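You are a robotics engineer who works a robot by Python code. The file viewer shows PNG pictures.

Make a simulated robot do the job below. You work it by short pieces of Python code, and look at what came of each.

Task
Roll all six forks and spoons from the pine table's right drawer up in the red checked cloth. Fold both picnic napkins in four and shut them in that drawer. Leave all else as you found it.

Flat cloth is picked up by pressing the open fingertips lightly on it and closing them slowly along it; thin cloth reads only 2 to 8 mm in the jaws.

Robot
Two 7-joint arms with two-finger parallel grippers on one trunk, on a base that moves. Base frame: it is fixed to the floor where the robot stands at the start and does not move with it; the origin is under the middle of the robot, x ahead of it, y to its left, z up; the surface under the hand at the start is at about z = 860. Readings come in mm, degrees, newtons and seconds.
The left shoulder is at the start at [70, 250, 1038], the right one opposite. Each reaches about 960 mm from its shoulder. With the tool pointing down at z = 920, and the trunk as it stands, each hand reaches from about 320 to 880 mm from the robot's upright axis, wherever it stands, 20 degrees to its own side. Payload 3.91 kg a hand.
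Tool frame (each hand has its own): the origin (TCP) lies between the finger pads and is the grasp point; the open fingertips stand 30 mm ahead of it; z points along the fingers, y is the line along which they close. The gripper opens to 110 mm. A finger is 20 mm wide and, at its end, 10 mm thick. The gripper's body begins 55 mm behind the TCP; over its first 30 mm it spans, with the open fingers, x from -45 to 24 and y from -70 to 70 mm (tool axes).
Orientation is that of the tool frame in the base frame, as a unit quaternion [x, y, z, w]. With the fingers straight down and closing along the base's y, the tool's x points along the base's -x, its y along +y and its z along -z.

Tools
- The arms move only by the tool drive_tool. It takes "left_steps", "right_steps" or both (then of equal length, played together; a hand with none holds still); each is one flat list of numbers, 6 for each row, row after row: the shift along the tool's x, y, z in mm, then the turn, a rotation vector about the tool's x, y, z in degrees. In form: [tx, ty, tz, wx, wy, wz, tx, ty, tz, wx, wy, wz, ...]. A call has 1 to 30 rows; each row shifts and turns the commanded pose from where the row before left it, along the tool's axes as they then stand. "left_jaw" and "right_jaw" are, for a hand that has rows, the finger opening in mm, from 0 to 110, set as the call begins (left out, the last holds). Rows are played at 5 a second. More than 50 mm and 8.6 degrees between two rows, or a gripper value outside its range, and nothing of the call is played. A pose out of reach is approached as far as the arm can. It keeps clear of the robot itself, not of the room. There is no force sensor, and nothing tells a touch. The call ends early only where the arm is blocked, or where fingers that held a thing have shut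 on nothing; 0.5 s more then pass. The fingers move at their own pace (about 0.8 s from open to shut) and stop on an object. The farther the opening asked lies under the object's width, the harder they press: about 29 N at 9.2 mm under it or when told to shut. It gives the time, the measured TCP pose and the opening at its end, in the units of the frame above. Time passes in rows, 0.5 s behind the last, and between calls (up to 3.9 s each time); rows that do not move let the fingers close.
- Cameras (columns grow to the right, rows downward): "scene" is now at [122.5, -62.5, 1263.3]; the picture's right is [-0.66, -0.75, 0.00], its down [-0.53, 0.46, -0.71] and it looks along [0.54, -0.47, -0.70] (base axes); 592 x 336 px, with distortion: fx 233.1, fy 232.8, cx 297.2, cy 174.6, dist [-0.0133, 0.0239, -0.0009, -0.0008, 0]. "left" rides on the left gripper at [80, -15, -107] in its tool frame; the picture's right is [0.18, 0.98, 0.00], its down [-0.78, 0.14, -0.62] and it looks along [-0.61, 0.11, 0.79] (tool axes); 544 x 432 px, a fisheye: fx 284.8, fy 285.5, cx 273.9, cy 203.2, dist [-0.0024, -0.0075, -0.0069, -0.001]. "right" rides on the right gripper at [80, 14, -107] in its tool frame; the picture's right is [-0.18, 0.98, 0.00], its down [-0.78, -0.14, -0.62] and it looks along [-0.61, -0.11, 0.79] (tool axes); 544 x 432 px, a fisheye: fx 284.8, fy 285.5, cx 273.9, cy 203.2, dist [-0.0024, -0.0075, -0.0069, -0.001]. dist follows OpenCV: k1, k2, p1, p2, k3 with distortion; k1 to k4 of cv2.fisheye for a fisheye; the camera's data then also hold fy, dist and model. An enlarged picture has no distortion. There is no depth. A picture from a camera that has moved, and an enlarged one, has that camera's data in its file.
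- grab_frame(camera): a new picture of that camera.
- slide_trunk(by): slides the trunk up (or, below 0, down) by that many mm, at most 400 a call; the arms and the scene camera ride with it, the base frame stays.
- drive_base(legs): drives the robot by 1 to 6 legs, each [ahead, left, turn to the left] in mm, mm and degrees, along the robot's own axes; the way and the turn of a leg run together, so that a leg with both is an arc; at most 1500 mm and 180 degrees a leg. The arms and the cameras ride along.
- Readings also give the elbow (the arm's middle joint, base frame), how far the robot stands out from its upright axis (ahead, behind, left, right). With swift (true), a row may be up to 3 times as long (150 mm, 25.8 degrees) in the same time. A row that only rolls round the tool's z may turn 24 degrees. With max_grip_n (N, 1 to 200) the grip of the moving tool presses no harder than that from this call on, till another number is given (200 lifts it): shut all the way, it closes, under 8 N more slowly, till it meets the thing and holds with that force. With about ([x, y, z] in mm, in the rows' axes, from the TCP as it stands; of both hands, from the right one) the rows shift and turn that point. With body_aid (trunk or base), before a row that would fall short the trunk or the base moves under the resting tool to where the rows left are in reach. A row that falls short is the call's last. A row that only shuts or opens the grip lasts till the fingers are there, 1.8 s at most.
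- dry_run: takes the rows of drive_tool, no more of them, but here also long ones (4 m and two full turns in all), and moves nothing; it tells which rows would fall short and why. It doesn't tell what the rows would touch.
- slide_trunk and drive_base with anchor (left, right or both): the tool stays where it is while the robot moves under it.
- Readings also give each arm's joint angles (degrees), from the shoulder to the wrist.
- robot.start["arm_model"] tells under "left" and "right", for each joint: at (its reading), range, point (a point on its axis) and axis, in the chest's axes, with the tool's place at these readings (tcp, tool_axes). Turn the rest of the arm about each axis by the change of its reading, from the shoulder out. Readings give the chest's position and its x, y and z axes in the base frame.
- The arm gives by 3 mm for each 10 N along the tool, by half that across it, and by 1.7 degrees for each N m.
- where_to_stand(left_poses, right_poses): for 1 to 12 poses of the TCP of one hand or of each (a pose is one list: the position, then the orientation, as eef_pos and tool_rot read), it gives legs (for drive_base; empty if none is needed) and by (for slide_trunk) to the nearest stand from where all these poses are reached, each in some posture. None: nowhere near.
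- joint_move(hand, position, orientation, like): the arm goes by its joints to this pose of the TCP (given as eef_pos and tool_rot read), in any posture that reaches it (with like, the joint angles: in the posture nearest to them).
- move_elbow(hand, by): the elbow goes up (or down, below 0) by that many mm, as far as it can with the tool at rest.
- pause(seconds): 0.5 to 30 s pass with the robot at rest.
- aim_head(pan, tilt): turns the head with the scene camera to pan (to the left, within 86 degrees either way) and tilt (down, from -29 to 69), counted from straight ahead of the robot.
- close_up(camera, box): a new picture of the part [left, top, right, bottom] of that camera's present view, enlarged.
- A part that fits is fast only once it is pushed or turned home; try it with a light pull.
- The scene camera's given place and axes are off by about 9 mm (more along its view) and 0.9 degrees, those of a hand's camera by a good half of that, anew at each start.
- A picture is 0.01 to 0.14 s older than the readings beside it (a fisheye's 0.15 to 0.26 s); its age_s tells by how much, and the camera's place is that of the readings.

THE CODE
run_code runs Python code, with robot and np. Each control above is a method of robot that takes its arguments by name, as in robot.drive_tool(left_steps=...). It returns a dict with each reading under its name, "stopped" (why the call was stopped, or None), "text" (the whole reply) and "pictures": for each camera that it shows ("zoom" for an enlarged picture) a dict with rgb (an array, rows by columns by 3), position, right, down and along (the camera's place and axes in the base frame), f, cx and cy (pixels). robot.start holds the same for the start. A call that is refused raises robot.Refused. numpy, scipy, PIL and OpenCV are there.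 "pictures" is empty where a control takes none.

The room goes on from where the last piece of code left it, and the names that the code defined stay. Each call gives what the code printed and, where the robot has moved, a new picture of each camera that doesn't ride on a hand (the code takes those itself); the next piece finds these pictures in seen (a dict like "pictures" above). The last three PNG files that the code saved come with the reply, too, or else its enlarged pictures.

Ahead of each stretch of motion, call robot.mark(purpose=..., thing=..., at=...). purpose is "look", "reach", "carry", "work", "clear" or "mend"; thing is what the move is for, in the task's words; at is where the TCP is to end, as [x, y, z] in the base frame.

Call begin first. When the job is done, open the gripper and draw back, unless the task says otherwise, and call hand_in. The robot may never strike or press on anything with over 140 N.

Request:
begin()

```text
The code runs in /workdir/runs/start0.
clock: 0.0
left_eef_pos: [573.2, -111.4, 1183.3]
left_tool_rot: [-0.004, 1.0, -0.002, -0.001]
left_width: 110.1
left_joint angles: [133.6, -5.7, -108.8, 55.3, -41.9, 98.0, -122.3]
left_elbow: [360.8, 190.9, 1307.1]
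right_eef_pos: [413.0, -503.4, 1097.4]
right_tool_rot: [0.0, 1.0, 0.001, -0.005]
right_width: 110.1
right_joint angles: [8.3, 115.8, 10.8, 106.6, 120.7, -100.2, 20.0]
right_elbow: [64.0, -608.9, 1215.9]
trunk travel left (down, up): [-473.0, 467.0]
robot x, y, heading: [-4.4, 2.5, 0.0]
stands out: [630.0, 290.0, 310.0, 690.0]
chest position: [3.1, -2.3, 1038.1]
chest axes: [[1.0, 0.0001, -0.003], [-0.0001, 1.0, 0.0022], [0.003, -0.0022, 1.0]]
head pan, tilt: [-41.0, 44.3]
at 0 s; pictures: scene
```

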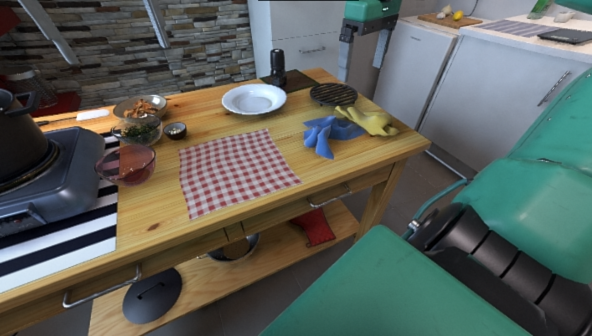

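```python
import numpy as np, cv2, json
from PIL import Image
print(robot.start.keys())
for k,v in robot.start.items():
    if k not in ('pictures','text'): print(k, v)
for k,v in robot.start['pictures'].items(): print(k, {a:b for a,b in v.items() if a!='rgb'})
def save(pic,name,s=1):
    im=Image.fromarray(pic['rgb'])
    if s!=1: im=im.resize((int(im.width*s),int(im.height*s)),Image.LANCZOS)
    im.save(name)
L=robot.grab_frame(camera='left'); R=robot.grab_frame(camera='right')
save(L['pictures']['left'],'l.png',2); save(R['pictures']['right'],'r.png',2); save(robot.start['pictures']['scene'],'s.png',2.5)
print({a:b for a,b in L['pictures']['left'].items() if a!='rgb'})
```

```text
dict_keys(['stopped', 'text', 'clock', 'left_eef_pos', 'left_tool_rot', 'left_width', 'left_joint angles', 'left_elbow', 'right_eef_pos', 'right_tool_rot', 'right_width', 'right_joint angles', 'right_elbow', 'trunk travel left (down, up)', 'robot x, y, heading', 'stands out', 'chest position', 'chest axes', 'head pan, tilt', 'pictures', 'arm_model'])
stopped None
clock 0.0
left_eef_pos [573.2, -111.4, 1183.3]
left_tool_rot [-0.004, 1.0, -0.002, -0.001]
left_width 110.1
left_joint angles [133.6, -5.7, -108.8, 55.3, -41.9, 98.0, -122.3]
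left_elbow [360.8, 190.9, 1307.1]
right_eef_pos [413.0, -503.4, 1097.4]
right_tool_rot [0.0, 1.0, 0.001, -0.005]
right_width 110.1
right_joint angles [8.3, 115.8, 10.8, 106.6, 120.7, -100.2, 20.0]
right_elbow [64.0, -608.9, 1215.9]
trunk travel left (down, up) [-473.0, 467.0]
robot x, y, heading [-4.4, 2.5, 0.0]
stands out [630.0, 290.0, 310.0, 690.0]
chest position [3.1, -2.3, 1038.1]
chest axes [[1.0, 0.0001, -0.003], [-0.0001, 1.0, 0.0022], [0.003, -0.0022, 1.0]]
head pan, tilt [-41.0, 44.3]
arm_model {'left': {'at': [133.62, -5.73, -108.76, 55.32, -41.93, 98.0, -122.31], 'range': [[-66.0, 170.0], [-23.0, 147.0], [-147.0, 147.0], [2.0, 144.0], [-164.0, 164.0], [-115.0, 115.0], [-172.0, 172.0]], 'point': [[66.9, 176.7, 0.1], [66.9, 252.3, 0.0], [153.1, 240.5, 82.6], [357.3, 194.2, 269.6], [430.7, 104.9, 301.9], [565.5, -104.3, 339.4], [565.7, -104.8, 284.4]], 'axis': [[0.0, -1.0, 0.0022], [-0.692, 0.0016, 0.7219], [-0.7183, 0.0982, -0.6888], [0.6784, 0.3184, -0.6621], [-0.5356, 0.8312, -0.149], [0.8408, 0.5414, -0.0018], [-0.0039, 0.0093, 0.9999]], 'slides': [False, False, False, False, False, False, False], 'tcp': [566.2, -106.0, 149.4], 'tool_axes': [[-1.0, -0.0082, -0.0038], [-0.0082, 0.9999, -0.0093], [0.0039, -0.0093, -0.9999]]}, 'right': {'at': [8.27, 115.77, 10.82, 106.65, 120.65, -100.21, 20.02], 'range': [[-66.0, 170.0], [-23.0, 147.0], [-147.0, 147.0], [2.0, 144.0], [-164.0, 164.0], [-115.0, 115.0], [-172.0, 172.0]], 'point': [[66.9, -172.1, 0.9], [66.9, -247.7, 1.1], [59.2, -355.6, 52.9], [60.3, -605.9, 180.1], [174.0, -582.8, 210.9], [406.9, -498.1, 254.7], [406.7, -498.2, 199.7]], 'axis': [[0.0, -1.0, 0.0022], [-0.9892, -0.0003, -0.1468], [-0.0638, -0.8996, 0.4321], [-0.3156, 0.4289, 0.8464], [0.9253, 0.3366, 0.1744], [0.3416, -0.9398, 0.0013], [-0.0023, -0.0022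, -1.0]], 'slides': [False, False, False, False, False, False, False], 'tcp': [406.4, -498.5, 64.7], 'tool_axes': [[-1.0, 0.0007, 0.0023], [0.0007, 1.0, -0.0022], [-0.0023, -0.0022, -1.0]]}}
scene {'position': array([ 122.5,  -62.5, 1263.3]), 'right': array([-6.561e-01, -7.546e-01,  3.000e-04]), 'down': array([-0.5296,  0.4602, -0.7126]), 'along': array([ 0.5376, -0.4677, -0.7016]), 'f': 233.1, 'cx': 297.2, 'cy': 174.6, 'fy': 232.8, 'dist': array([-0.0133,  0.0239, -0.0009, -0.0008,  0.    ]), 'model': 'radial', 'age_s': 0.122}
right {'position': array([ 333.4, -488.9, 1205.8]), 'right': array([1.787e-01, 9.839e-01, 6.000e-04]), 'down': array([ 0.7805, -0.1422,  0.6088]), 'along': array([ 0.5991, -0.1083, -0.7933]), 'f': 284.8, 'cx': 273.9, 'cy': 203.2, 'fy': 285.5, 'dist': array([-0.0024, -0.0075, -0.0069, -0.001 ]), 'model': 'fisheye', 'age_s': 0.173}
left {'position': array([ 493.7, -125.3, 1291. ]), 'right': array([-0.1865,  0.9825, -0.0046]), 'down': array([0.7755, 0.1501, 0.6132]), 'along': array([ 0.6031,  0.1107, -0.7898]), 'f': 284.8, 'cx': 273.9, 'cy': 203.2, 'fy': 285.5, 'dist': array([-0.0024, -0.0075, -0.0069, -0.001 ]), 'model': 'fisheye', 'age_s': 0.237}
{'position': array([ 493.7, -125.3, 1291. ]), 'right': array([-0.1865,  0.9825, -0.0046]), 'down': array([0.7755, 0.1501, 0.6132]), 'along': array([ 0.6031,  0.1107, -0.7898]), 'f': 284.8, 'cx': 273.9, 'cy': 203.2, 'fy': 285.5, 'dist': array([-0.0024, -0.0075, -0.0069, -0.001 ]), 'model': 'fisheye', 'age_s': 0.237}
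at 0 s; pictures: l.png, r.png, s.png
```

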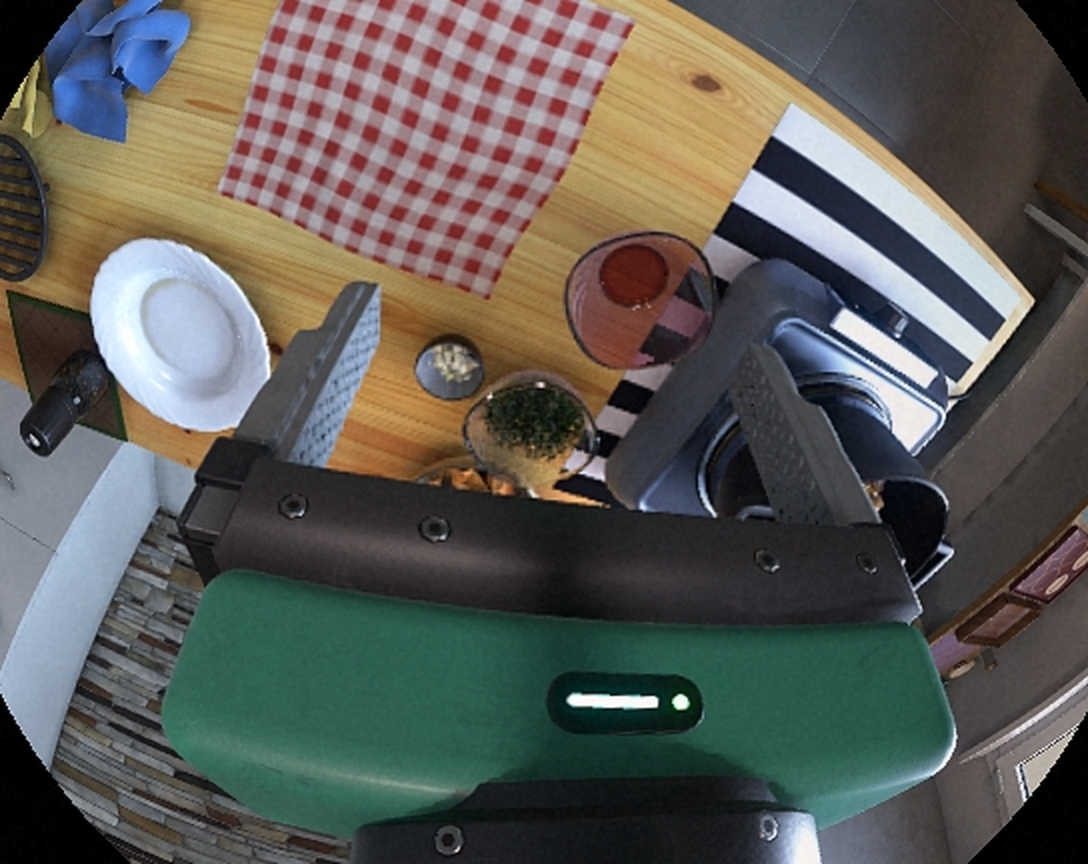

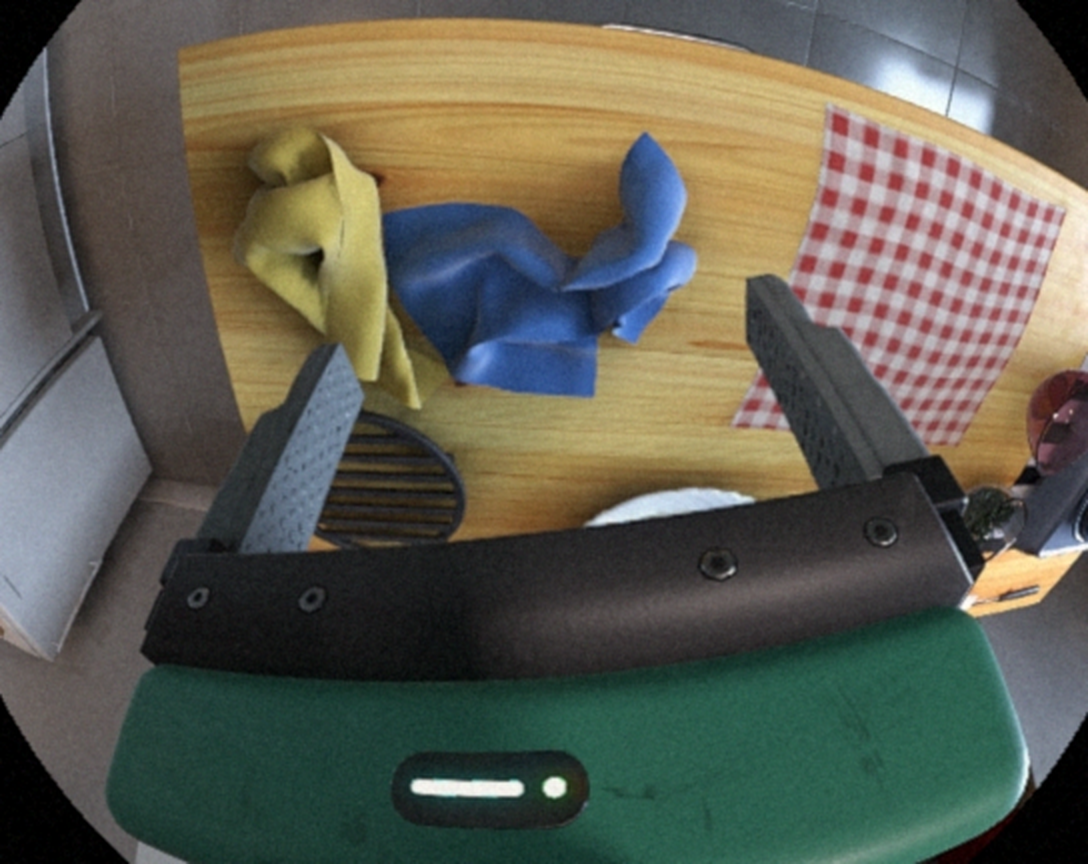

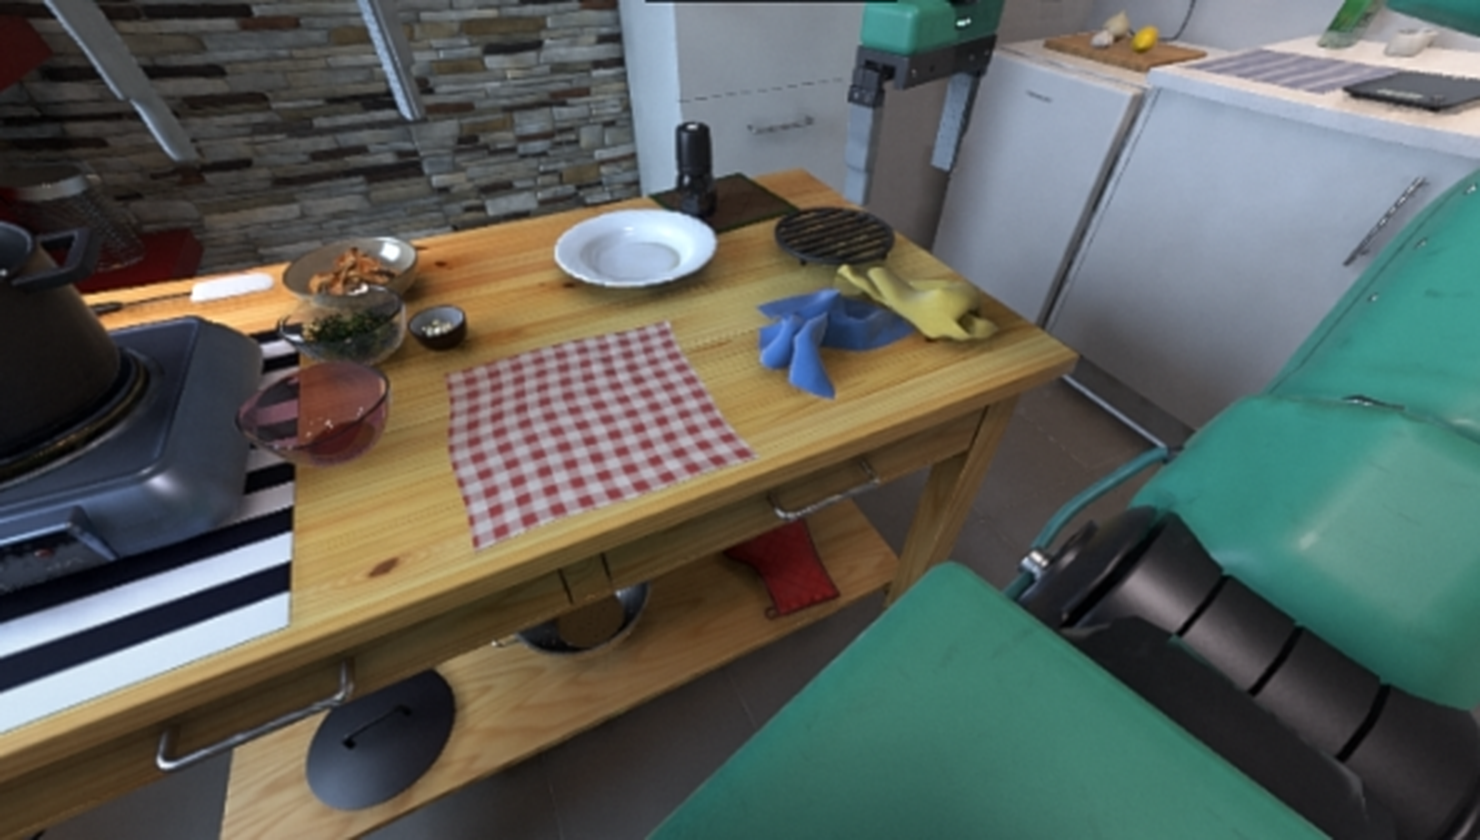

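```python
src = r'''
import numpy as np, cv2
from PIL import Image, ImageDraw
from scipy.spatial.transform import Rotation as Rot
def camR(p): return np.stack([p['right'],p['down'],p['along']],1).astype(float)
def project(p,X):
    X=np.asarray(X,float); sh=X.shape[:-1]; X=X.reshape(-1,3)
    c=(X-np.asarray(p['position']))@camR(p)
    fx=p['f']; fy=p.get('fy',fx) or fx; m=p.get('model'); d=p.get('dist')
    if m=='fisheye':
        r=np.hypot(c[:,0],c[:,1]); th=np.arctan2(r,c[:,2])
        thd=th*(1+d[0]*th**2+d[1]*th**4+d[2]*th**6+d[3]*th**8)
        s=thd/np.maximum(r,1e-9); u=c[:,0]*s; v=c[:,1]*s
        bad=th>1.35
    else:
        z=np.maximum(c[:,2],1e-6); x=c[:,0]/z; y=c[:,1]/z; bad=(c[:,2]<=0)|(x*x+y*y>3.5)
        if d is not None and m is not None and np.any(d):
            r2=x*x+y*y; k=1+d[0]*r2+d[1]*r2**2+d[4]*r2**3
            u=x*k+2*d[2]*x*y+d[3]*(r2+2*x*x); v=y*k+d[2]*(r2+2*y*y)+2*d[3]*x*y
        else: u,v=x,y
    o=np.stack([u*fx+p['cx'],v*fy+p['cy']],1); o[bad]=-1e4
    return o.reshape(sh+(2,))
def ray(p,uv):
    fx=p['f']; fy=p.get('fy',fx) or fx; m=p.get('model'); d=p.get('dist')
    uv=np.asarray(uv,float)
    K=np.array([[fx,0,p['cx']],[0,fy,p['cy']],[0,0,1.]])
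    if m=='fisheye':
        x=(uv[0]-p['cx'])/fx; y=(uv[1]-p['cy'])/fy; thd=np.hypot(x,y); th=thd
        for i in range(30): th=thd/(1+d[0]*th**2+d[1]*th**4+d[2]*th**6+d[3]*th**8)
        c=np.array([x/max(thd,1e-9)*np.sin(th),y/max(thd,1e-9)*np.sin(th),np.cos(th)])
    elif d is not None and m is not None and np.any(d):
        n=cv2.undistortPoints(uv.reshape(1,1,2),K,np.asarray(d,float)).ravel(); c=np.array([n[0],n[1],1])
    else: c=np.array([(uv[0]-p['cx'])/fx,(uv[1]-p['cy'])/fy,1])
    r=camR(p)@c
    return r/np.linalg.norm(r)
def onz(p,uv,z):
    r=ray(p,uv); o=np.asarray(p['position'],float); return o+r*(z-o[2])/r[2]
def onplane(p,uv,n,pt):
    r=ray(p,uv); o=np.asarray(p['position'],float); n=np.asarray(n,float); return o+r*((np.asarray(pt)-o)@n)/(r@n)
def tri(obs):
    A=np.zeros((3,3)); b=np.zeros(3); rs=[]
    for p,uv in obs:
        r=ray(p,uv); M=np.eye(3)-np.outer(r,r); A+=M; b+=M@np.asarray(p['position']); rs.append((M,np.asarray(p['position'])))
    X=np.linalg.solve(A,b); return X,[round(float(np.linalg.norm(M@(X-o))),1) for M,o in rs]
def ortho(p,xr,yr,z,s=1.5,grid=50,name=None,pts=None):
    # picture: up = +x, left = +y
    xs=np.arange(xr[1],xr[0],-1/s); ys=np.arange(yr[1],yr[0],-1/s)
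    X,Y=np.meshgrid(xs,ys,indexing='ij'); P=np.stack([X,Y,np.full_like(X,z)],-1)
    uv=project(p,P).astype(np.float32)
    im=cv2.remap(np.ascontiguousarray(p['rgb']),uv[...,0],uv[...,1],cv2.INTER_CUBIC)
    if grid:
        ov=im.copy()
        for x in range(int(np.ceil(xr[0]/grid))*grid,int(xr[1])+1,grid):
            r=int(round((xr[1]-x)*s)); cv2.line(ov,(0,r),(im.shape[1],r),(255,255,255),1)
        for y in range(int(np.ceil(yr[0]/grid))*grid,int(yr[1])+1,grid):
            c=int(round((yr[1]-y)*s)); cv2.line(ov,(c,0),(c,im.shape[0]),(255,255,255),1)
        im=cv2.addWeighted(im,.75,ov,.25,0)
        for x in range(int(np.ceil(xr[0]/grid))*grid,int(xr[1])+1,grid):
            r=int(round((xr[1]-x)*s)); cv2.putText(im,str(x),(2,r+4),0,.42,(0,0,0),3); cv2.putText(im,str(x),(2,r+4),0,.42,(0,255,255),1)
        for y in range(int(np.ceil(yr[0]/grid))*grid,int(yr[1])+1,grid):
            c=int(round((yr[1]-y)*s)); cv2.putText(im,str(y),(c-16,12),0,.42,(0,0,0),3); cv2.putText(im,str(y),(c-16,12),0,.42,(0,255,255),1)
    if pts is not None:
        for q in pts: cv2.circle(im,(int((yr[1]-q[1])*s),int((xr[1]-q[0])*s)),4,(255,0,255),1)
    if name: Image.fromarray(im).save(name)
    return im
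def save(pic,name,s=1,box=None,pts=None):
    im=Image.fromarray(pic['rgb']); ox=oy=0
    if box: im=im.crop(box); ox,oy=box[:2]
    if s!=1: im=im.resize((int(im.width*s),int(im.height*s)),Image.LANCZOS)
    if pts is not None:
        d=ImageDraw.Draw(im)
        for i,q in enumerate(pts):
            u,v=project(pic,q); u=(u-ox+.5)*s; v=(v-oy+.5)*s
            d.ellipse([u-4,v-4,u+4,v+4],outline=(255,0,255)); d.text((u+5,v-5),str(i),fill=(255,0,255))
    im.save(name)
'''
open('h.py','w').write(src); exec(src)
S0=robot.start['pictures']['scene']; L0=L['pictures']['left']; R0=R['pictures']['right']
# triangulate cloth corners
u=lambda a,b,s:(a/s-.5+.5/s,b/s-.5+.5/s)
for nm,ob in dict(
 FR=[(S0,u(669,321,2.5)),(L0,u(219,191,2)),(R0,u(732,426,2))],
 FL=[(S0,u(446,375,2.5)),(L0,u(490,298,2)),(R0,u(960,444,2))],
 NL=[(S0,u(476,549,2.5)),(L0,u(635,22,2)),(R0,u(1066,208,2))],
 NR=[(S0,u(756,456,2.5)),(R0,u(828,103,2))],
 TNR=[(S0,u(1077,355,2.5)),(R0,u(179,49,2))],
 blue1=[(S0,u(757,307,2.5)),(L0,u(125,141,2)),(R0,u(594,396,2))]).items():
    X,e=tri(ob); print(nm,X.round(1),e,[onz(p,q,860)[:2].round() for p,q in ob])
ortho(S0,(200,1000),(-950,300),860,1.1,name='o1.png'); ortho(L0,(200,1000),(-950,300),860,1.1,name='o2.png'); ortho(R0,(200,1000),(-950,300),860,1.1,name='o3.png')
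```

```text
FR [ 646.7 -391.3  857.1] [5.6, 5.0, 2.7] [array([ 647., -396.]), array([ 647., -385.]), array([ 641., -392.])]
FL [ 713.4 -140.4  864.5] [5.6, 5.8, 2.5] [array([ 722., -147.]), array([ 718., -135.]), array([ 715., -138.])]
NL [469.3 -73.4 865.8] [4.7, 6.0, 6.2] [array([477., -78.]), array([474., -69.]), array([465., -68.])]
NR [ 394.4 -320.6  865.9] [5.5, 5.5] [array([ 405., -323.]), array([ 390., -321.])]
TNR [ 273.  -707.5  868.4] [8.4, 8.4] [array([ 281., -711.]), array([ 264., -720.])]
blue1 [ 600.2 -500.2  854.1] [4.6, 3.1, 4.2] [array([ 600., -500.]), array([ 600., -492.]), array([ 591., -500.])]
at 0 s; pictures: o1.png, o2.png, o3.png
```

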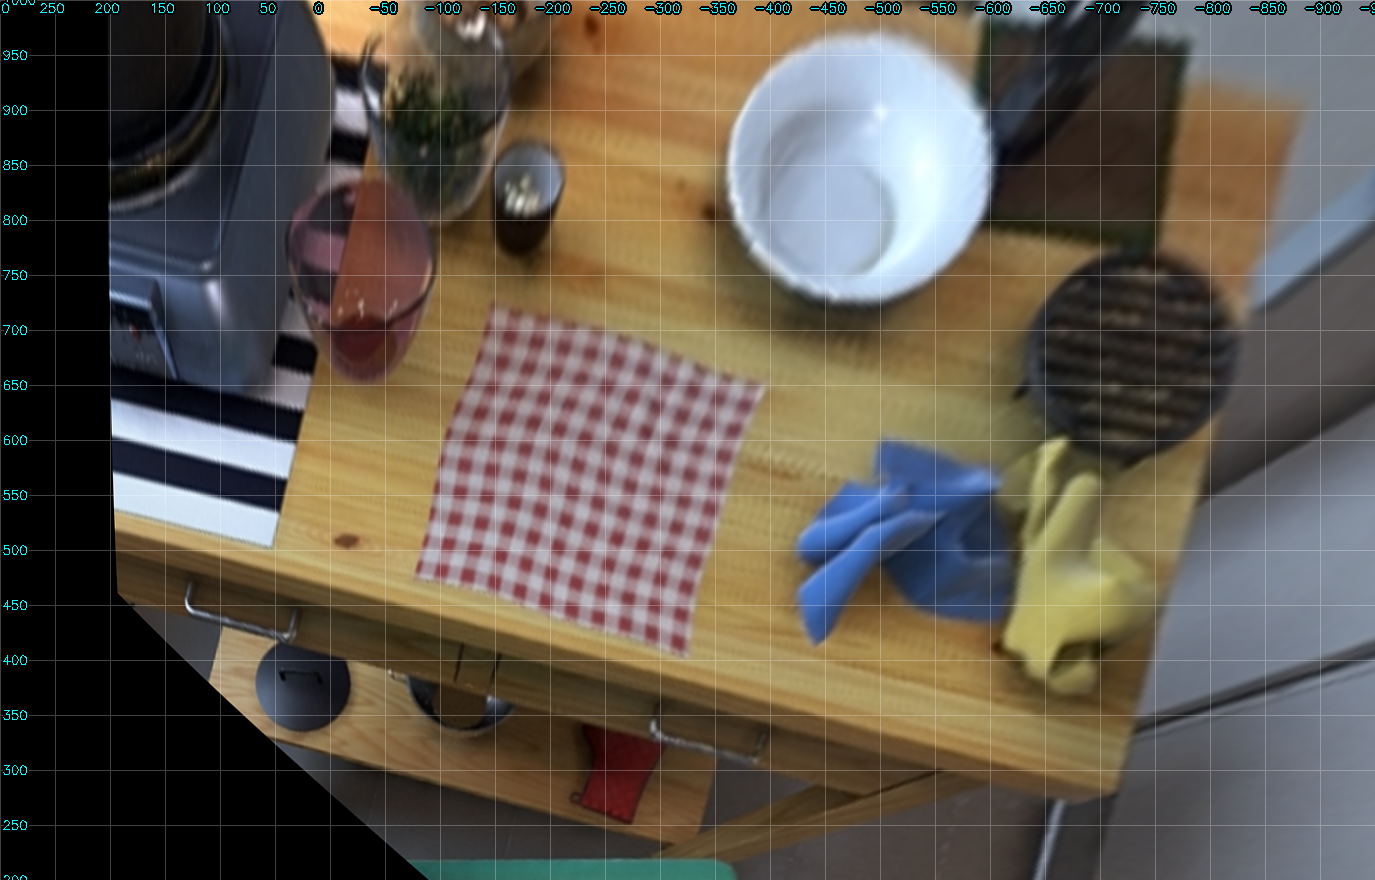

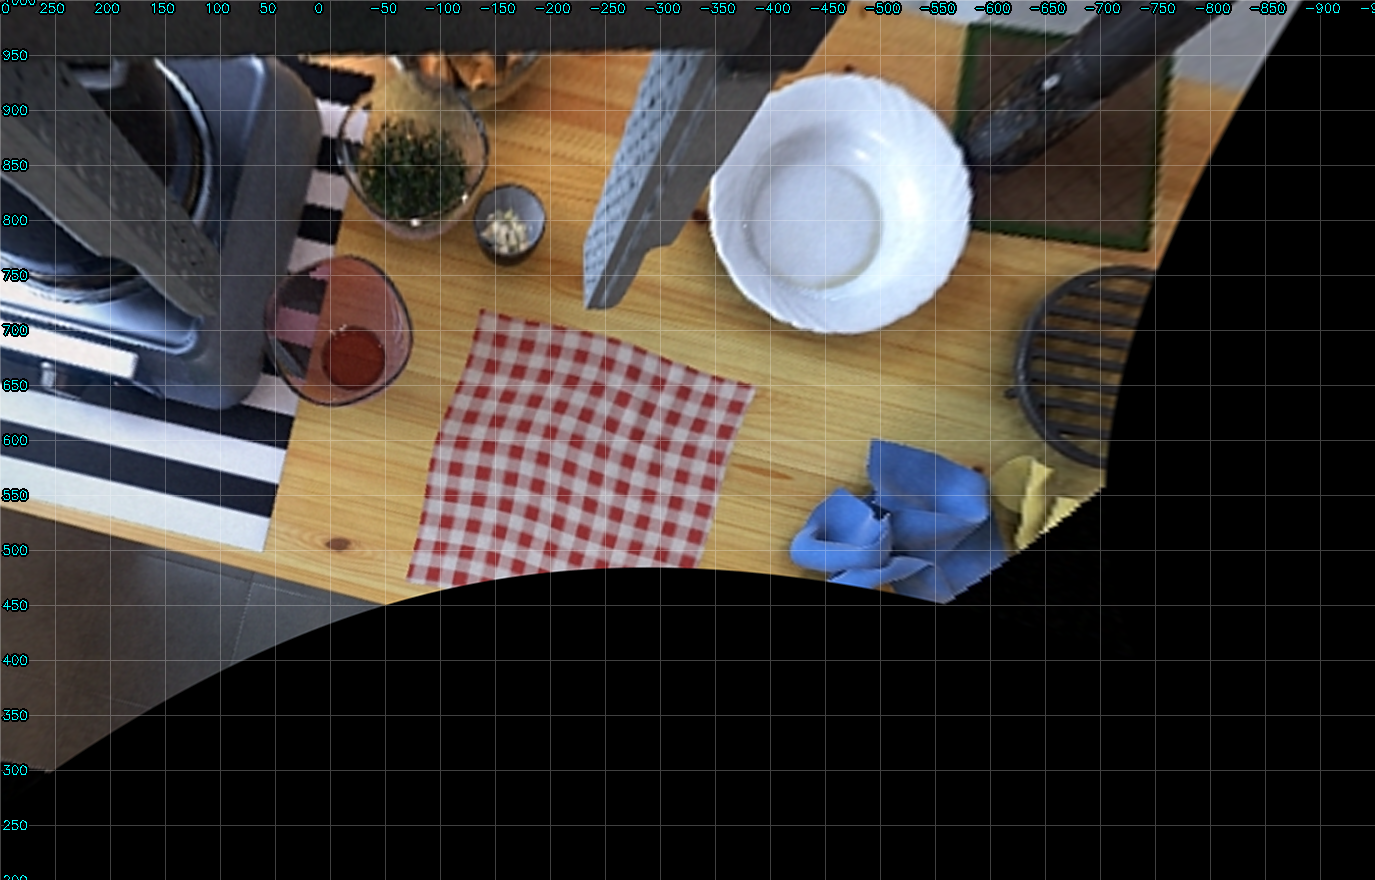

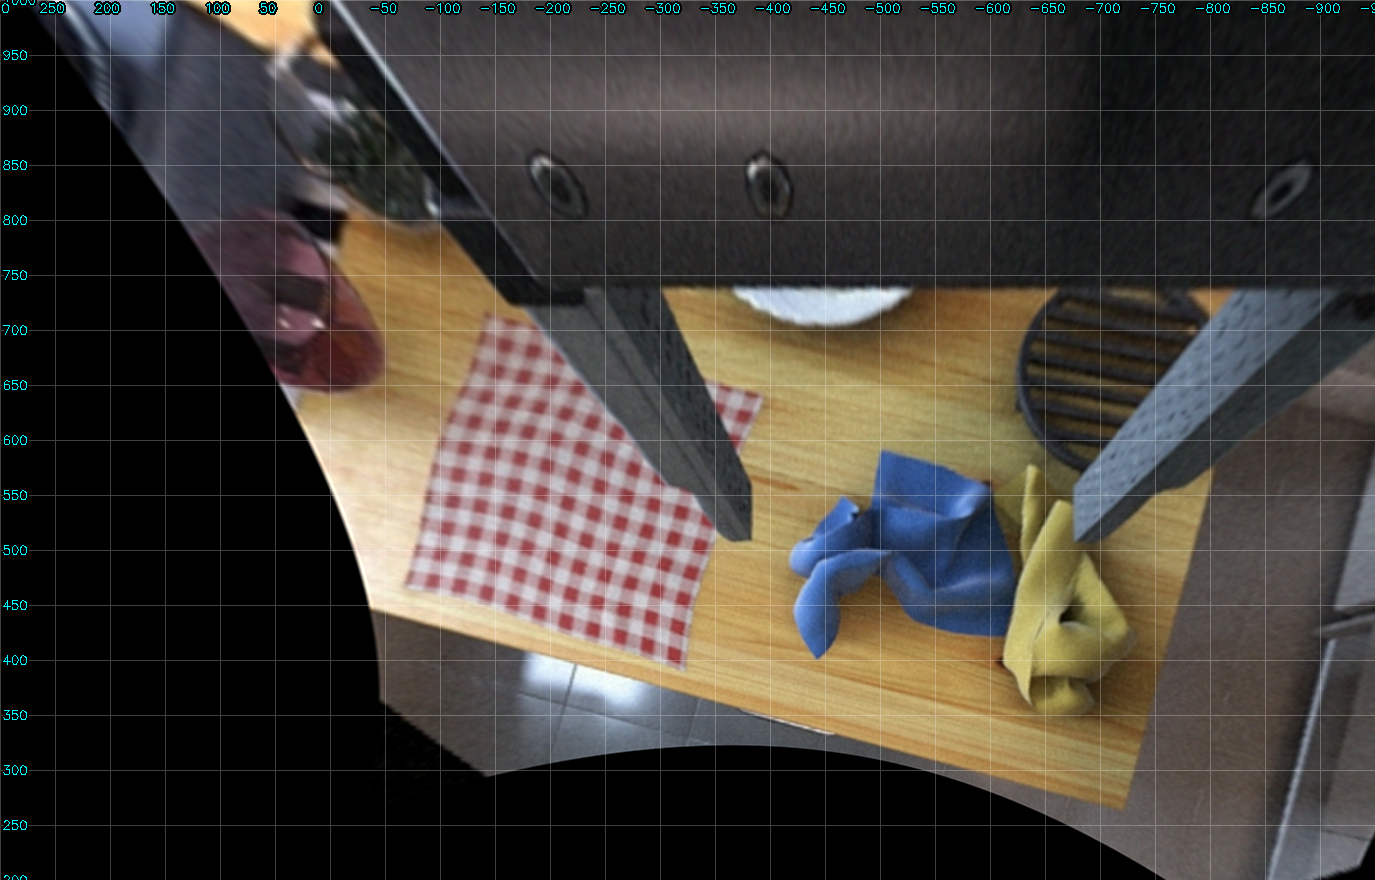

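```python
z1=robot.close_up(camera='scene',box=[220,130,440,255])['pictures']['zoom']
z2=robot.close_up(camera='right',box=[110,0,390,220])['pictures']['zoom']
z3=robot.close_up(camera='scene',box=[290,90,410,170])['pictures']['zoom']
for z in (z1,z2,z3): print(z['rgb'].shape,{a:b for a,b in z.items() if a!='rgb'})
save(z1,'a.png',1.5); save(z2,'b.png',1.5); save(z3,'c.png',1.5)
```

```text
(335, 592, 3) {'position': array([ 122.5,  -62.5, 1263.3]), 'right': array([-6.561e-01, -7.546e-01,  3.000e-04]), 'down': array([-0.5296,  0.4602, -0.7126]), 'along': array([ 0.5376, -0.4677, -0.7016]), 'f': 621.6, 'cx': 208.0, 'cy': 119.0, 'age_s': 0.122}
(544, 544, 3) {'position': array([ 333.4, -488.9, 1205.8]), 'right': array([1.787e-01, 9.839e-01, 6.000e-04]), 'down': array([ 0.7805, -0.1422,  0.6088]), 'along': array([ 0.5991, -0.1083, -0.7933]), 'f': 394.9, 'cx': 330.6, 'cy': 463.2, 'age_s': 0.173}
(335, 592, 3) {'position': array([ 122.5,  -62.5, 1263.3]), 'right': array([-6.561e-01, -7.546e-01,  3.000e-04]), 'down': array([-0.5296,  0.4602, -0.7126]), 'along': array([ 0.5376, -0.4677, -0.7016]), 'f': 971.3, 'cx': 75.2, 'cy': 353.3, 'age_s': 0.122}
at 0 s; pictures: a.png, b.png, c.png
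```

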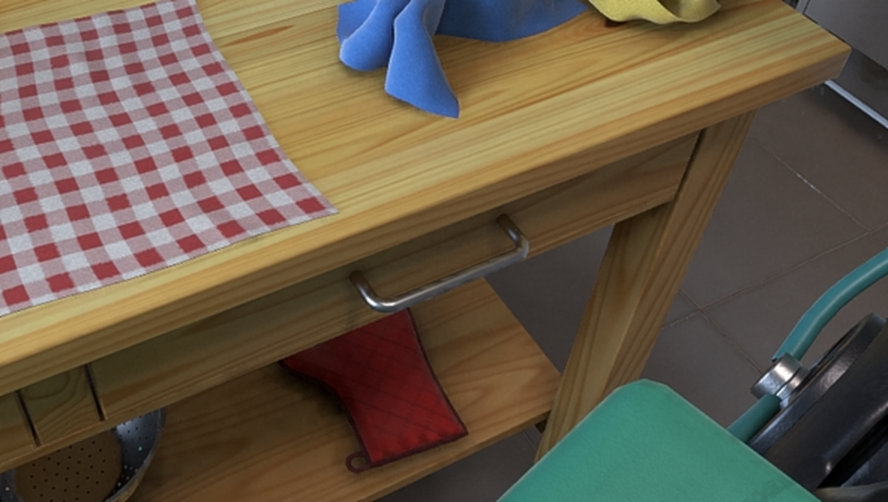

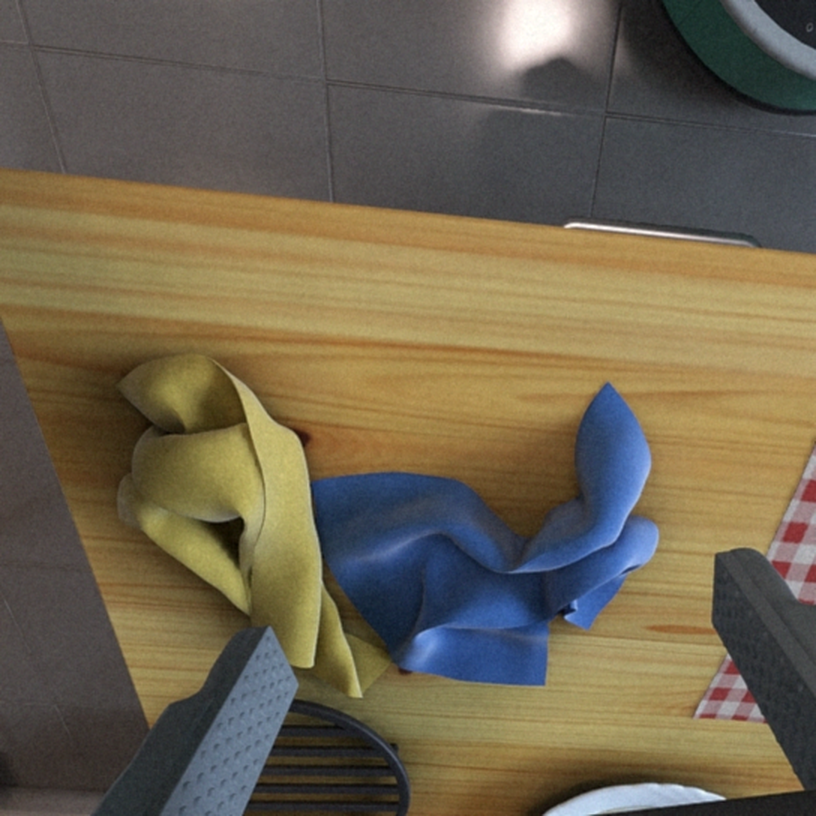

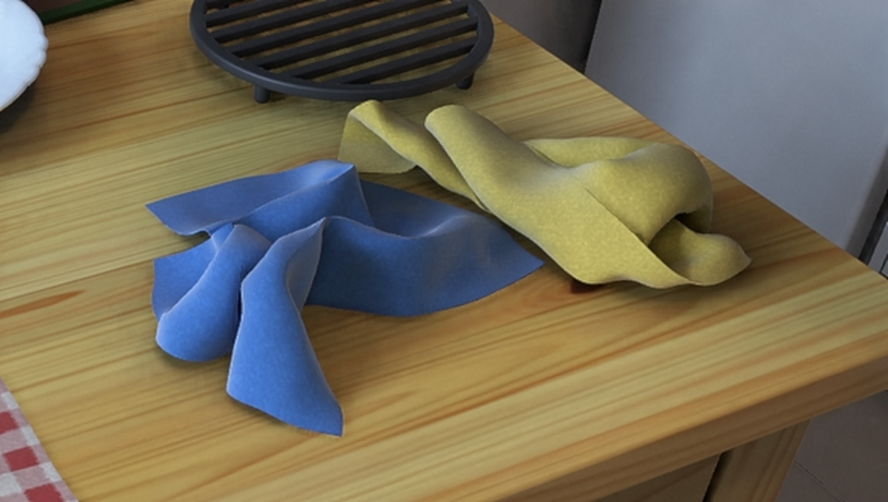

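```python
src2=r'''
TH=np.radians(-15.0)
A_=np.array([np.cos(TH),np.sin(TH),0]); L_=np.array([-np.sin(TH),np.cos(TH),0]); Z_=np.array([0,0,1.])
RT=np.stack([A_,L_,Z_],1)
def W(p): return np.asarray(p,float)@RT.T      # table frame -> base frame
def T(p): return np.asarray(p,float)@RT        # base -> table frame
def tcam(p):
    q=dict(p)
    for k in ('position','right','down','along'): q[k]=T(p[k])
    return q
def px(a,b,s,box=None):
    o=(0,0) if box is None else box[:2]
    return ((a+.5)/s-.5+o[0],(b+.5)/s-.5+o[1])
'''
exec(src2); open('h.py','a').write(src2)
t1,t2=tcam(z1),tcam(z2)
for nm,ob in dict(hR=[(t1,px(527,250,1.5)),(t2,px(568,225,1.5))],hL=[(t1,px(380,306,1.5)),(t2,px(755,241,1.5))],
   blueN=[(t1,px(459,118,1.5)),(t2,px(609,381,1.5))]).items():
    print(nm,*tri(ob))
# table edge
for q in [(0,168),(400,210),(815,253)]: print('edge R cam',onz(t2,px(*q,1.5),860))
for q in [(0,360),(400,205),(851,48)]: print('edge S cam',onz(t1,px(*q,1.5),860))
for a in (455,460,465,470):
  print(a,[onplane(t1,px(*q,1.5),[1,0,0],[a,0,0]).round() for q in [(355,275),(503,220),(105,421),(676,200),(700,130),(88,363)]])
```

```text
hR [ 441.31638917 -343.96826105  786.53497287] [3.8, 3.8]
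hL [ 441.99220125 -234.48448865  783.57556901] [7.2, 7.2]
blueN [ 504.46067328 -319.9752382   863.38879291] [4.1, 4.1]
edge R cam [ 441.29807606 -603.93144483  860.        ]
edge R cam [ 441.23034666 -429.91875674  860.        ]
edge R cam [ 440.94579584 -236.61286471  860.        ]
edge S cam [453.48736434  -5.57426003 860.        ]
edge S cam [ 459.3814523  -245.81151673  860.        ]
edge S cam [ 453.27684607 -615.35366114  860.        ]
455 [array([ 455., -215.,  816.]), array([ 455., -325.,  814.]), array([455., -47., 768.]), array([ 455., -491.,  758.]), array([ 455., -487.,  830.]), array([455., -47., 829.])]
460 [array([ 460., -218.,  809.]), array([ 460., -329.,  807.]), array([460., -47., 760.]), array([ 460., -498.,  750.]), array([ 460., -494.,  823.]), array([460., -47., 822.])]
465 [array([ 465., -220.,  802.]), array([ 465., -334.,  800.]), array([465., -48., 753.]), array([ 465., -505.,  742.]), array([ 465., -502.,  816.]), array([465., -48., 815.])]
470 [array([ 470., -223.,  795.]), array([ 470., -339.,  793.]), array([470., -48., 745.]), array([ 470., -513.,  734.]), array([ 470., -509.,  809.]), array([470., -48., 808.])]
at 0 s; pictures: none, as the robot has not moved
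```

```python
src3=r'''
AM=robot.start['arm_model']
def fk(hand,q,full=False):
    m=AM[hand]; R=np.eye(3); t=np.zeros(3); pts=[]; axs=[]
    for i in range(7):
        p=R@np.array(m['point'][i])+t; ax=R@np.array(m['axis'][i]); ax/=np.linalg.norm(ax)
        pts.append(p); axs.append(ax)
        Ri=Rot.from_rotvec(ax*np.radians(q[i]-m['at'][i])).as_matrix()
        R=Ri@R; t=Ri@(t-p)+p
    P=R@np.array(m['tcp'])+t; Rt=R@np.array(m['tool_axes']).T
    return (P,Rt,np.array(pts),np.array(axs)) if full else (P,Rt)
def ik(hand,P,Rt,q0,it=150,center=0.02):
    rg=np.array(AM[hand]['range']); q=np.array(q0,float); mid=rg.mean(1); hw=(rg[:,1]-rg[:,0])/2
    for k in range(it):
        p,R,pts,axs=fk(hand,q,True)
        e=np.r_[(P-p)/300,Rot.from_matrix(Rt@R.T).as_rotvec()]
        J=np.vstack([np.cross(axs,p-pts).T/300,axs.T])
        Jp=J.T@np.linalg.inv(J@J.T+1e-3*np.eye(6))
        g=-((q-mid)/hw)**5*center*5*(k<it-15)
        dq=Jp@e+(np.eye(7)-Jp@J)@g
        dq*=min(1,0.25/max(np.abs(dq).max(),1e-9))
        q=np.clip(q+np.degrees(dq),rg[:,0]+2,rg[:,1]-2)
    p,R=fk(hand,q); return q,np.linalg.norm(P-p),np.degrees(np.linalg.norm(Rot.from_matrix(Rt@R.T).as_rotvec()))
def ori(yaw=0,tilt=0,side=0):
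    """table frame. yaw: about vertical from (tool x=-a,y=+l). tilt>0: fingers point ahead(+a); side>0: fingers point to +l"""
    R0=np.array([[-1,0,0],[0,1,0],[0,0,-1.]])
    return Rot.from_rotvec([np.radians(side),0,0]).as_matrix()@Rot.from_rotvec([0,-np.radians(tilt),0]).as_matrix()@Rot.from_rotvec([0,0,np.radians(yaw)]).as_matrix()@R0
ST={}; CMD={}
def upd(r,sync=()):
    for k,v in r.items():
        if k not in('pictures','text'): ST[k]=v
    for h in sync: CMD[h]=meas(h)
    return r
def meas(h): return T(np.array(ST[h+'_eef_pos'])), RT.T@Rot.from_quat(ST[h+'_tool_rot']).as_matrix()
def status():
    for h in ('left','right'):
        p,R=meas(h); c=CMD[h]
        print(h,'T',p.round(1),'z',R[:,2].round(2),'y',R[:,1].round(2),'w',ST[h+'_width'],'err',(p-c[0]).round(1),round(np.degrees(Rot.from_matrix(R@c[1].T).magnitude()),1),'q',np.round(ST[h+'_joint angles']),'elb',T(np.array(ST[h+'_elbow'])).round())
    b=ST['robot x, y, heading']; print('base T',T([b[0],b[1],0])[:2].round(1),b[2],'chest z',ST['chest position'][2],'clock',ST['clock'],'stopped',ST['stopped'],'out',ST['stands out'])
def mark(purpose,thing,at): robot.mark(purpose=purpose,thing=thing,at=[float(round(x,1)) for x in W(at)])
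def quat(R): return [float(x) for x in Rot.from_matrix(RT@R).as_quat()]
def pose7(p,R): return [float(x) for x in W(p)]+quat(R)
def dense(start,wps,blend=30):
    """polyline through waypoints with rounded corners; returns fine samples of pos and rot"""
    Ps=[np.array(start[0],float)]; Rs=[start[1]]
    for w in wps:
        Ps.append(np.array(w[0],float)); Rs.append(Rs[-1] if w[1] is None else w[1])
    P=[];Q=[]
    for i in range(len(Ps)-1):
        rv=Rot.from_matrix(Rs[i+1]@Rs[i].T).as_rotvec()
        n=int(max(np.linalg.norm(Ps[i+1]-Ps[i]),np.degrees(np.linalg.norm(rv))*4,2))
        t=np.arange(n)/n
        P.append(Ps[i]+t[:,None]*(Ps[i+1]-Ps[i])); Q.append((Rot.from_rotvec(t[:,None]*rv)*Rot.from_matrix(Rs[i])).as_quat())
    P=np.vstack(P+[Ps[-1][None]]); Q=np.vstack(Q+[Rot.from_matrix(Rs[-1]).as_quat()[None]])
    for i in range(1,len(Q)):
        if Q[i]@Q[i-1]<0: Q[i]=-Q[i]
    if blend and len(Ps)>2:
        X=np.hstack([P,Q]); Y=X.copy(); N=len(X); cs=np.vstack([np.zeros(7),np.cumsum(X,0)])
        for i in range(N):
            k=min(int(blend),i,N-1-i); Y[i]=(cs[i+k+1]-cs[i-k])/(2*k+1)
        P=Y[:,:3]; Q=Y[:,3:]
    return P,Rot.from_quat(Q)
def ease(n,e=0.3):
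    t=np.linspace(0,1,401); v=np.minimum(1,np.minimum(t,1-t)/max(e,1e-6)*0.75+0.25); s=np.r_[0,np.cumsum((v[1:]+v[:-1])/2)]; s/=s[-1]
    return np.interp(np.arange(1,n+1)/n,t,s)
def sample(D,n,e=0.3):
    P,R=D; d=np.maximum(np.linalg.norm(np.diff(P,axis=0),axis=1),np.degrees((R[1:]*R[:-1].inv()).magnitude())*5.8)+1e-9
    s=np.r_[0,np.cumsum(d)]; idx=np.interp(ease(n,e)*s[-1],s,np.arange(len(s))); out=[]
    for x in idx:
        i=min(int(x),len(P)-2); f=x-i
        out.append((P[i]*(1-f)+P[i+1]*f,(Rot.from_rotvec((R[i+1]*R[i].inv()).as_rotvec()*f)*R[i]).as_matrix()))
    return out
def torows(start,poses):
    p,R=start; rows=[]
    for p2,R2 in poses:
        rows.append(np.r_[R.T@(np.asarray(p2)-p),np.degrees(Rot.from_matrix(R.T@R2).as_rotvec())]); p,R=np.asarray(p2),R2
    return np.array(rows)
def rows_ok(rows,v,w): return np.linalg.norm(rows[:,:3],axis=1).max()<=v and np.linalg.norm(rows[:,3:],axis=1).max()<=w
def play(poses,jaw={},dry=False,**kw):
    n=len(next(iter(poses.values()))); nc=int(np.ceil(n/30)); cuts=[round(i*n/nc) for i in range(nc+1)]; r=None
    if dry:
        a={}
        for h in poses:
            ps=poses[h]
            if n>30: ps=[ps[int(i)] for i in np.linspace(0,n-1,30).round()]
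            a[h+'_steps']=[float(x) for x in torows(CMD[h],ps).ravel()]
        r=robot.dry_run(**a); print('DRY',r['text']); return r
    for c in range(nc):
        a=dict(kw)
        for h in poses:
            a[h+'_steps']=[float(x) for x in torows(CMD[h],poses[h][cuts[c]:cuts[c+1]]).ravel()]
            if jaw.get(h) is not None and c==0: a[h+'_jaw']=float(jaw[h])
        r=upd(robot.drive_tool(**a))
        for h in poses: CMD[h]=(np.array(poses[h][cuts[c+1]-1][0],float),poses[h][cuts[c+1]-1][1])
        if r['stopped']:
            print('STOPPED',r['text'])
            for h in poses: CMD[h]=meas(h)
            raise RuntimeError('stopped: '+str(r['stopped']))
    return r
def go(left=None,right=None,lj=None,rj=None,v=45,w=8.3,blend=30,nmin=1,dry=False,e=0.3,hold=0,**kw):
    D={h:dense(CMD[h],wp,blend) for h,wp in (('left',left),('right',right)) if wp is not None}
    n=nmin
    while True:
        poses={h:sample(D[h],n,e) for h in D}
        if all(rows_ok(torows(CMD[h],poses[h]),v,w) for h in D): break
        n+=1
    for h in poses: poses[h]+= [poses[h][-1]]*hold
    return play(poses,dict(left=lj,right=rj),dry,**kw)
def jaws(lj=None,rj=None,n=1,**kw):
    poses={h:[CMD[h]]*n for h,j in (('left',lj),('right',rj)) if j is not None}
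    return play(poses,dict(left=lj,right=rj),**kw)
PICS=[]
def grab(cam):
    p=tcam(robot.grab_frame(camera=cam)['pictures'][cam]); p['cam']=cam; PICS.append(p); return p
def zoom(cam,box):
    p=tcam(robot.close_up(camera=cam,box=[int(x) for x in box])['pictures']['zoom']); p['cam']=cam; PICS.append(p); return p
def zoom_at(cam,pts,pad=8):
    p=grab(cam); uv=project(p,np.array(pts,float)); H,Wd=p['rgb'].shape[:2]
    b=np.r_[uv.min(0)-pad,uv.max(0)+pad]; b=np.clip(b,0,[Wd,H,Wd,H]); return zoom(cam,b)
'''
exec(src3); open('h.py','a').write(src3)
upd(robot.start,('left','right')); status()
s0=tcam(S0)
print('counter foot',[onz(s0,px(*q,2.5),0).round() for q in [(1062,378),(1170,455),(1200,440)]])
print('counter top',[onz(s0,px(*q,2.5),900).round() for q in [(1150,72),(1470,150)]])
print('robot base rim',[T(onz(z2,px(*q,1.5),100)).round() for q in [(662,0),(720,70),(810,110)]])
for h in ('left','right'): print(fk(h,ST[h+'_joint angles'])[0])
print(robot.dry_run(right_steps=[0,0,50,0,0,0])['text'])
```

```text
left T [ 582.5   40.8 1183.3] z [-0. -0. -1.] y [-0.27  0.96 -0.  ] w 110.1 err [0. 0. 0.] 0.0 q [ 134.   -6. -109.   55.  -42.   98. -122.] elb [ 299.  278. 1307.]
right T [ 529.2 -379.4 1097.4] z [-0.01 -0.   -1.  ] y [-0.26  0.97  0.  ] w 110.1 err [0. 0. 0.] 0.0 q [   8.  116.   11.  107.  121. -100.   20.] elb [ 219. -572. 1216.]
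base T [-4.9  1.3] 0.0 chest z 1038.1 clock 0.0 stopped None out [630.0, 290.0, 310.0, 690.0]
counter foot [array([ 1067., -1708.,     0.]), array([  657., -1708.,     0.]), array([  660., -1848.,     0.])]
counter top [array([ 1163., -1618.,   900.]), array([  546., -1555.,   900.])]
robot base rim [array([ 196., -200.,  100.]), array([ 249., -110.,  100.]), array([276.,  22., 100.])]
[ 566.54928009 -105.62577977  149.30401871]
[ 406.42761739 -498.60450238   65.05447777]
every row is in reach
at 0 s; pictures: scene
```

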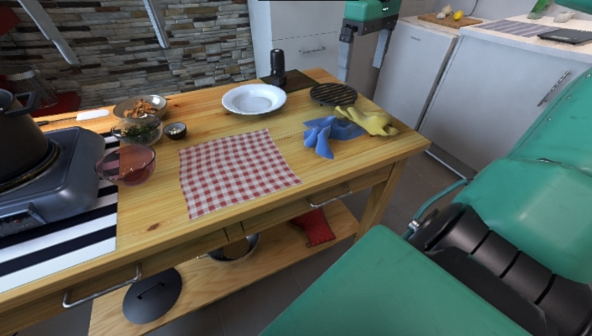

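```python
def base_to(a,l,hd=-15.0,**kw):
    b=ST['robot x, y, heading']; d=W([a,l,0])[:2]-np.array(b[:2]); t=hd-b[2]; m=np.radians(b[2]+t/2)
    leg=[float(d[0]*np.cos(m)+d[1]*np.sin(m)),float(-d[0]*np.sin(m)+d[1]*np.cos(m)),float(t)]
    r=upd(robot.drive_base(legs=[leg],**kw),('left','right')); return r
robot.mark(purpose='reach',thing="the pine table's right drawer",at=[float(x) for x in W([425,-288,787])])
r=base_to(-160,-150); print(r['text'])
r=upd(robot.aim_head(pan=-8,tilt=45),('left','right')); status()
S1=grab('scene'); R1=grab('right'); L1=grab('left')
save(S1,'s.png',2.5); save(R1,'r.png',2); save(L1,'l.png',2)
```

```text
clock: 2.1
left_eef_pos: [334.8, -363.2, 1183.7]
left_tool_rot: [0.126, 0.992, -0.002, -0.001]
left_width: 110.1
left_joint angles: [133.7, -5.8, -108.7, 55.3, -41.9, 98.1, -122.3]
left_elbow: [209.1, -16.0, 1306.9]
right_eef_pos: [79.1, -700.1, 1097.6]
right_tool_rot: [0.131, 0.991, 0.003, -0.003]
right_width: 110.1
right_joint angles: [8.4, 115.7, 10.8, 106.7, 120.7, -100.3, 20.0]
right_elbow: [-284.0, -711.0, 1216.2]
trunk travel left (down, up): [-473.0, 467.0]
robot x, y, heading: [-191.4, -107.4, -14.9]
stands out: [630.0, 290.0, 310.0, 690.0]
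chest position: [-187.0, -110.1, 1037.8]
chest axes: [[0.9661, -0.2583, -0.0021], [0.2583, 0.9661, 0.0029], [0.0013, -0.0034, 1.0]]
head pan, tilt: [-41.0, 44.3]
left T [ 418.1 -262.8 1183.8] z [-0. -0. -1.] y [-0.01  1.   -0.  ] w 110.1 err [0. 0. 0.] 0.0 q [ 134.   -6. -109.   55.  -42.   98. -122.] elb [ 206.   40. 1307.]
right T [ 259.  -654.6 1097.3] z [-0.01  0.   -1.  ] y [0. 1. 0.] w 110.1 err [0. 0. 0.] 0.0 q [   8.  116.   11.  107.  121. -100.   20.] elb [ -89. -760. 1216.]
base T [-157.  -153.3] -14.8 chest z 1037.9 clock 3.5 stopped None out [630.0, 290.0, 310.0, 690.0]
at 3 s; pictures: scene, s.png, r.png, l.png
```

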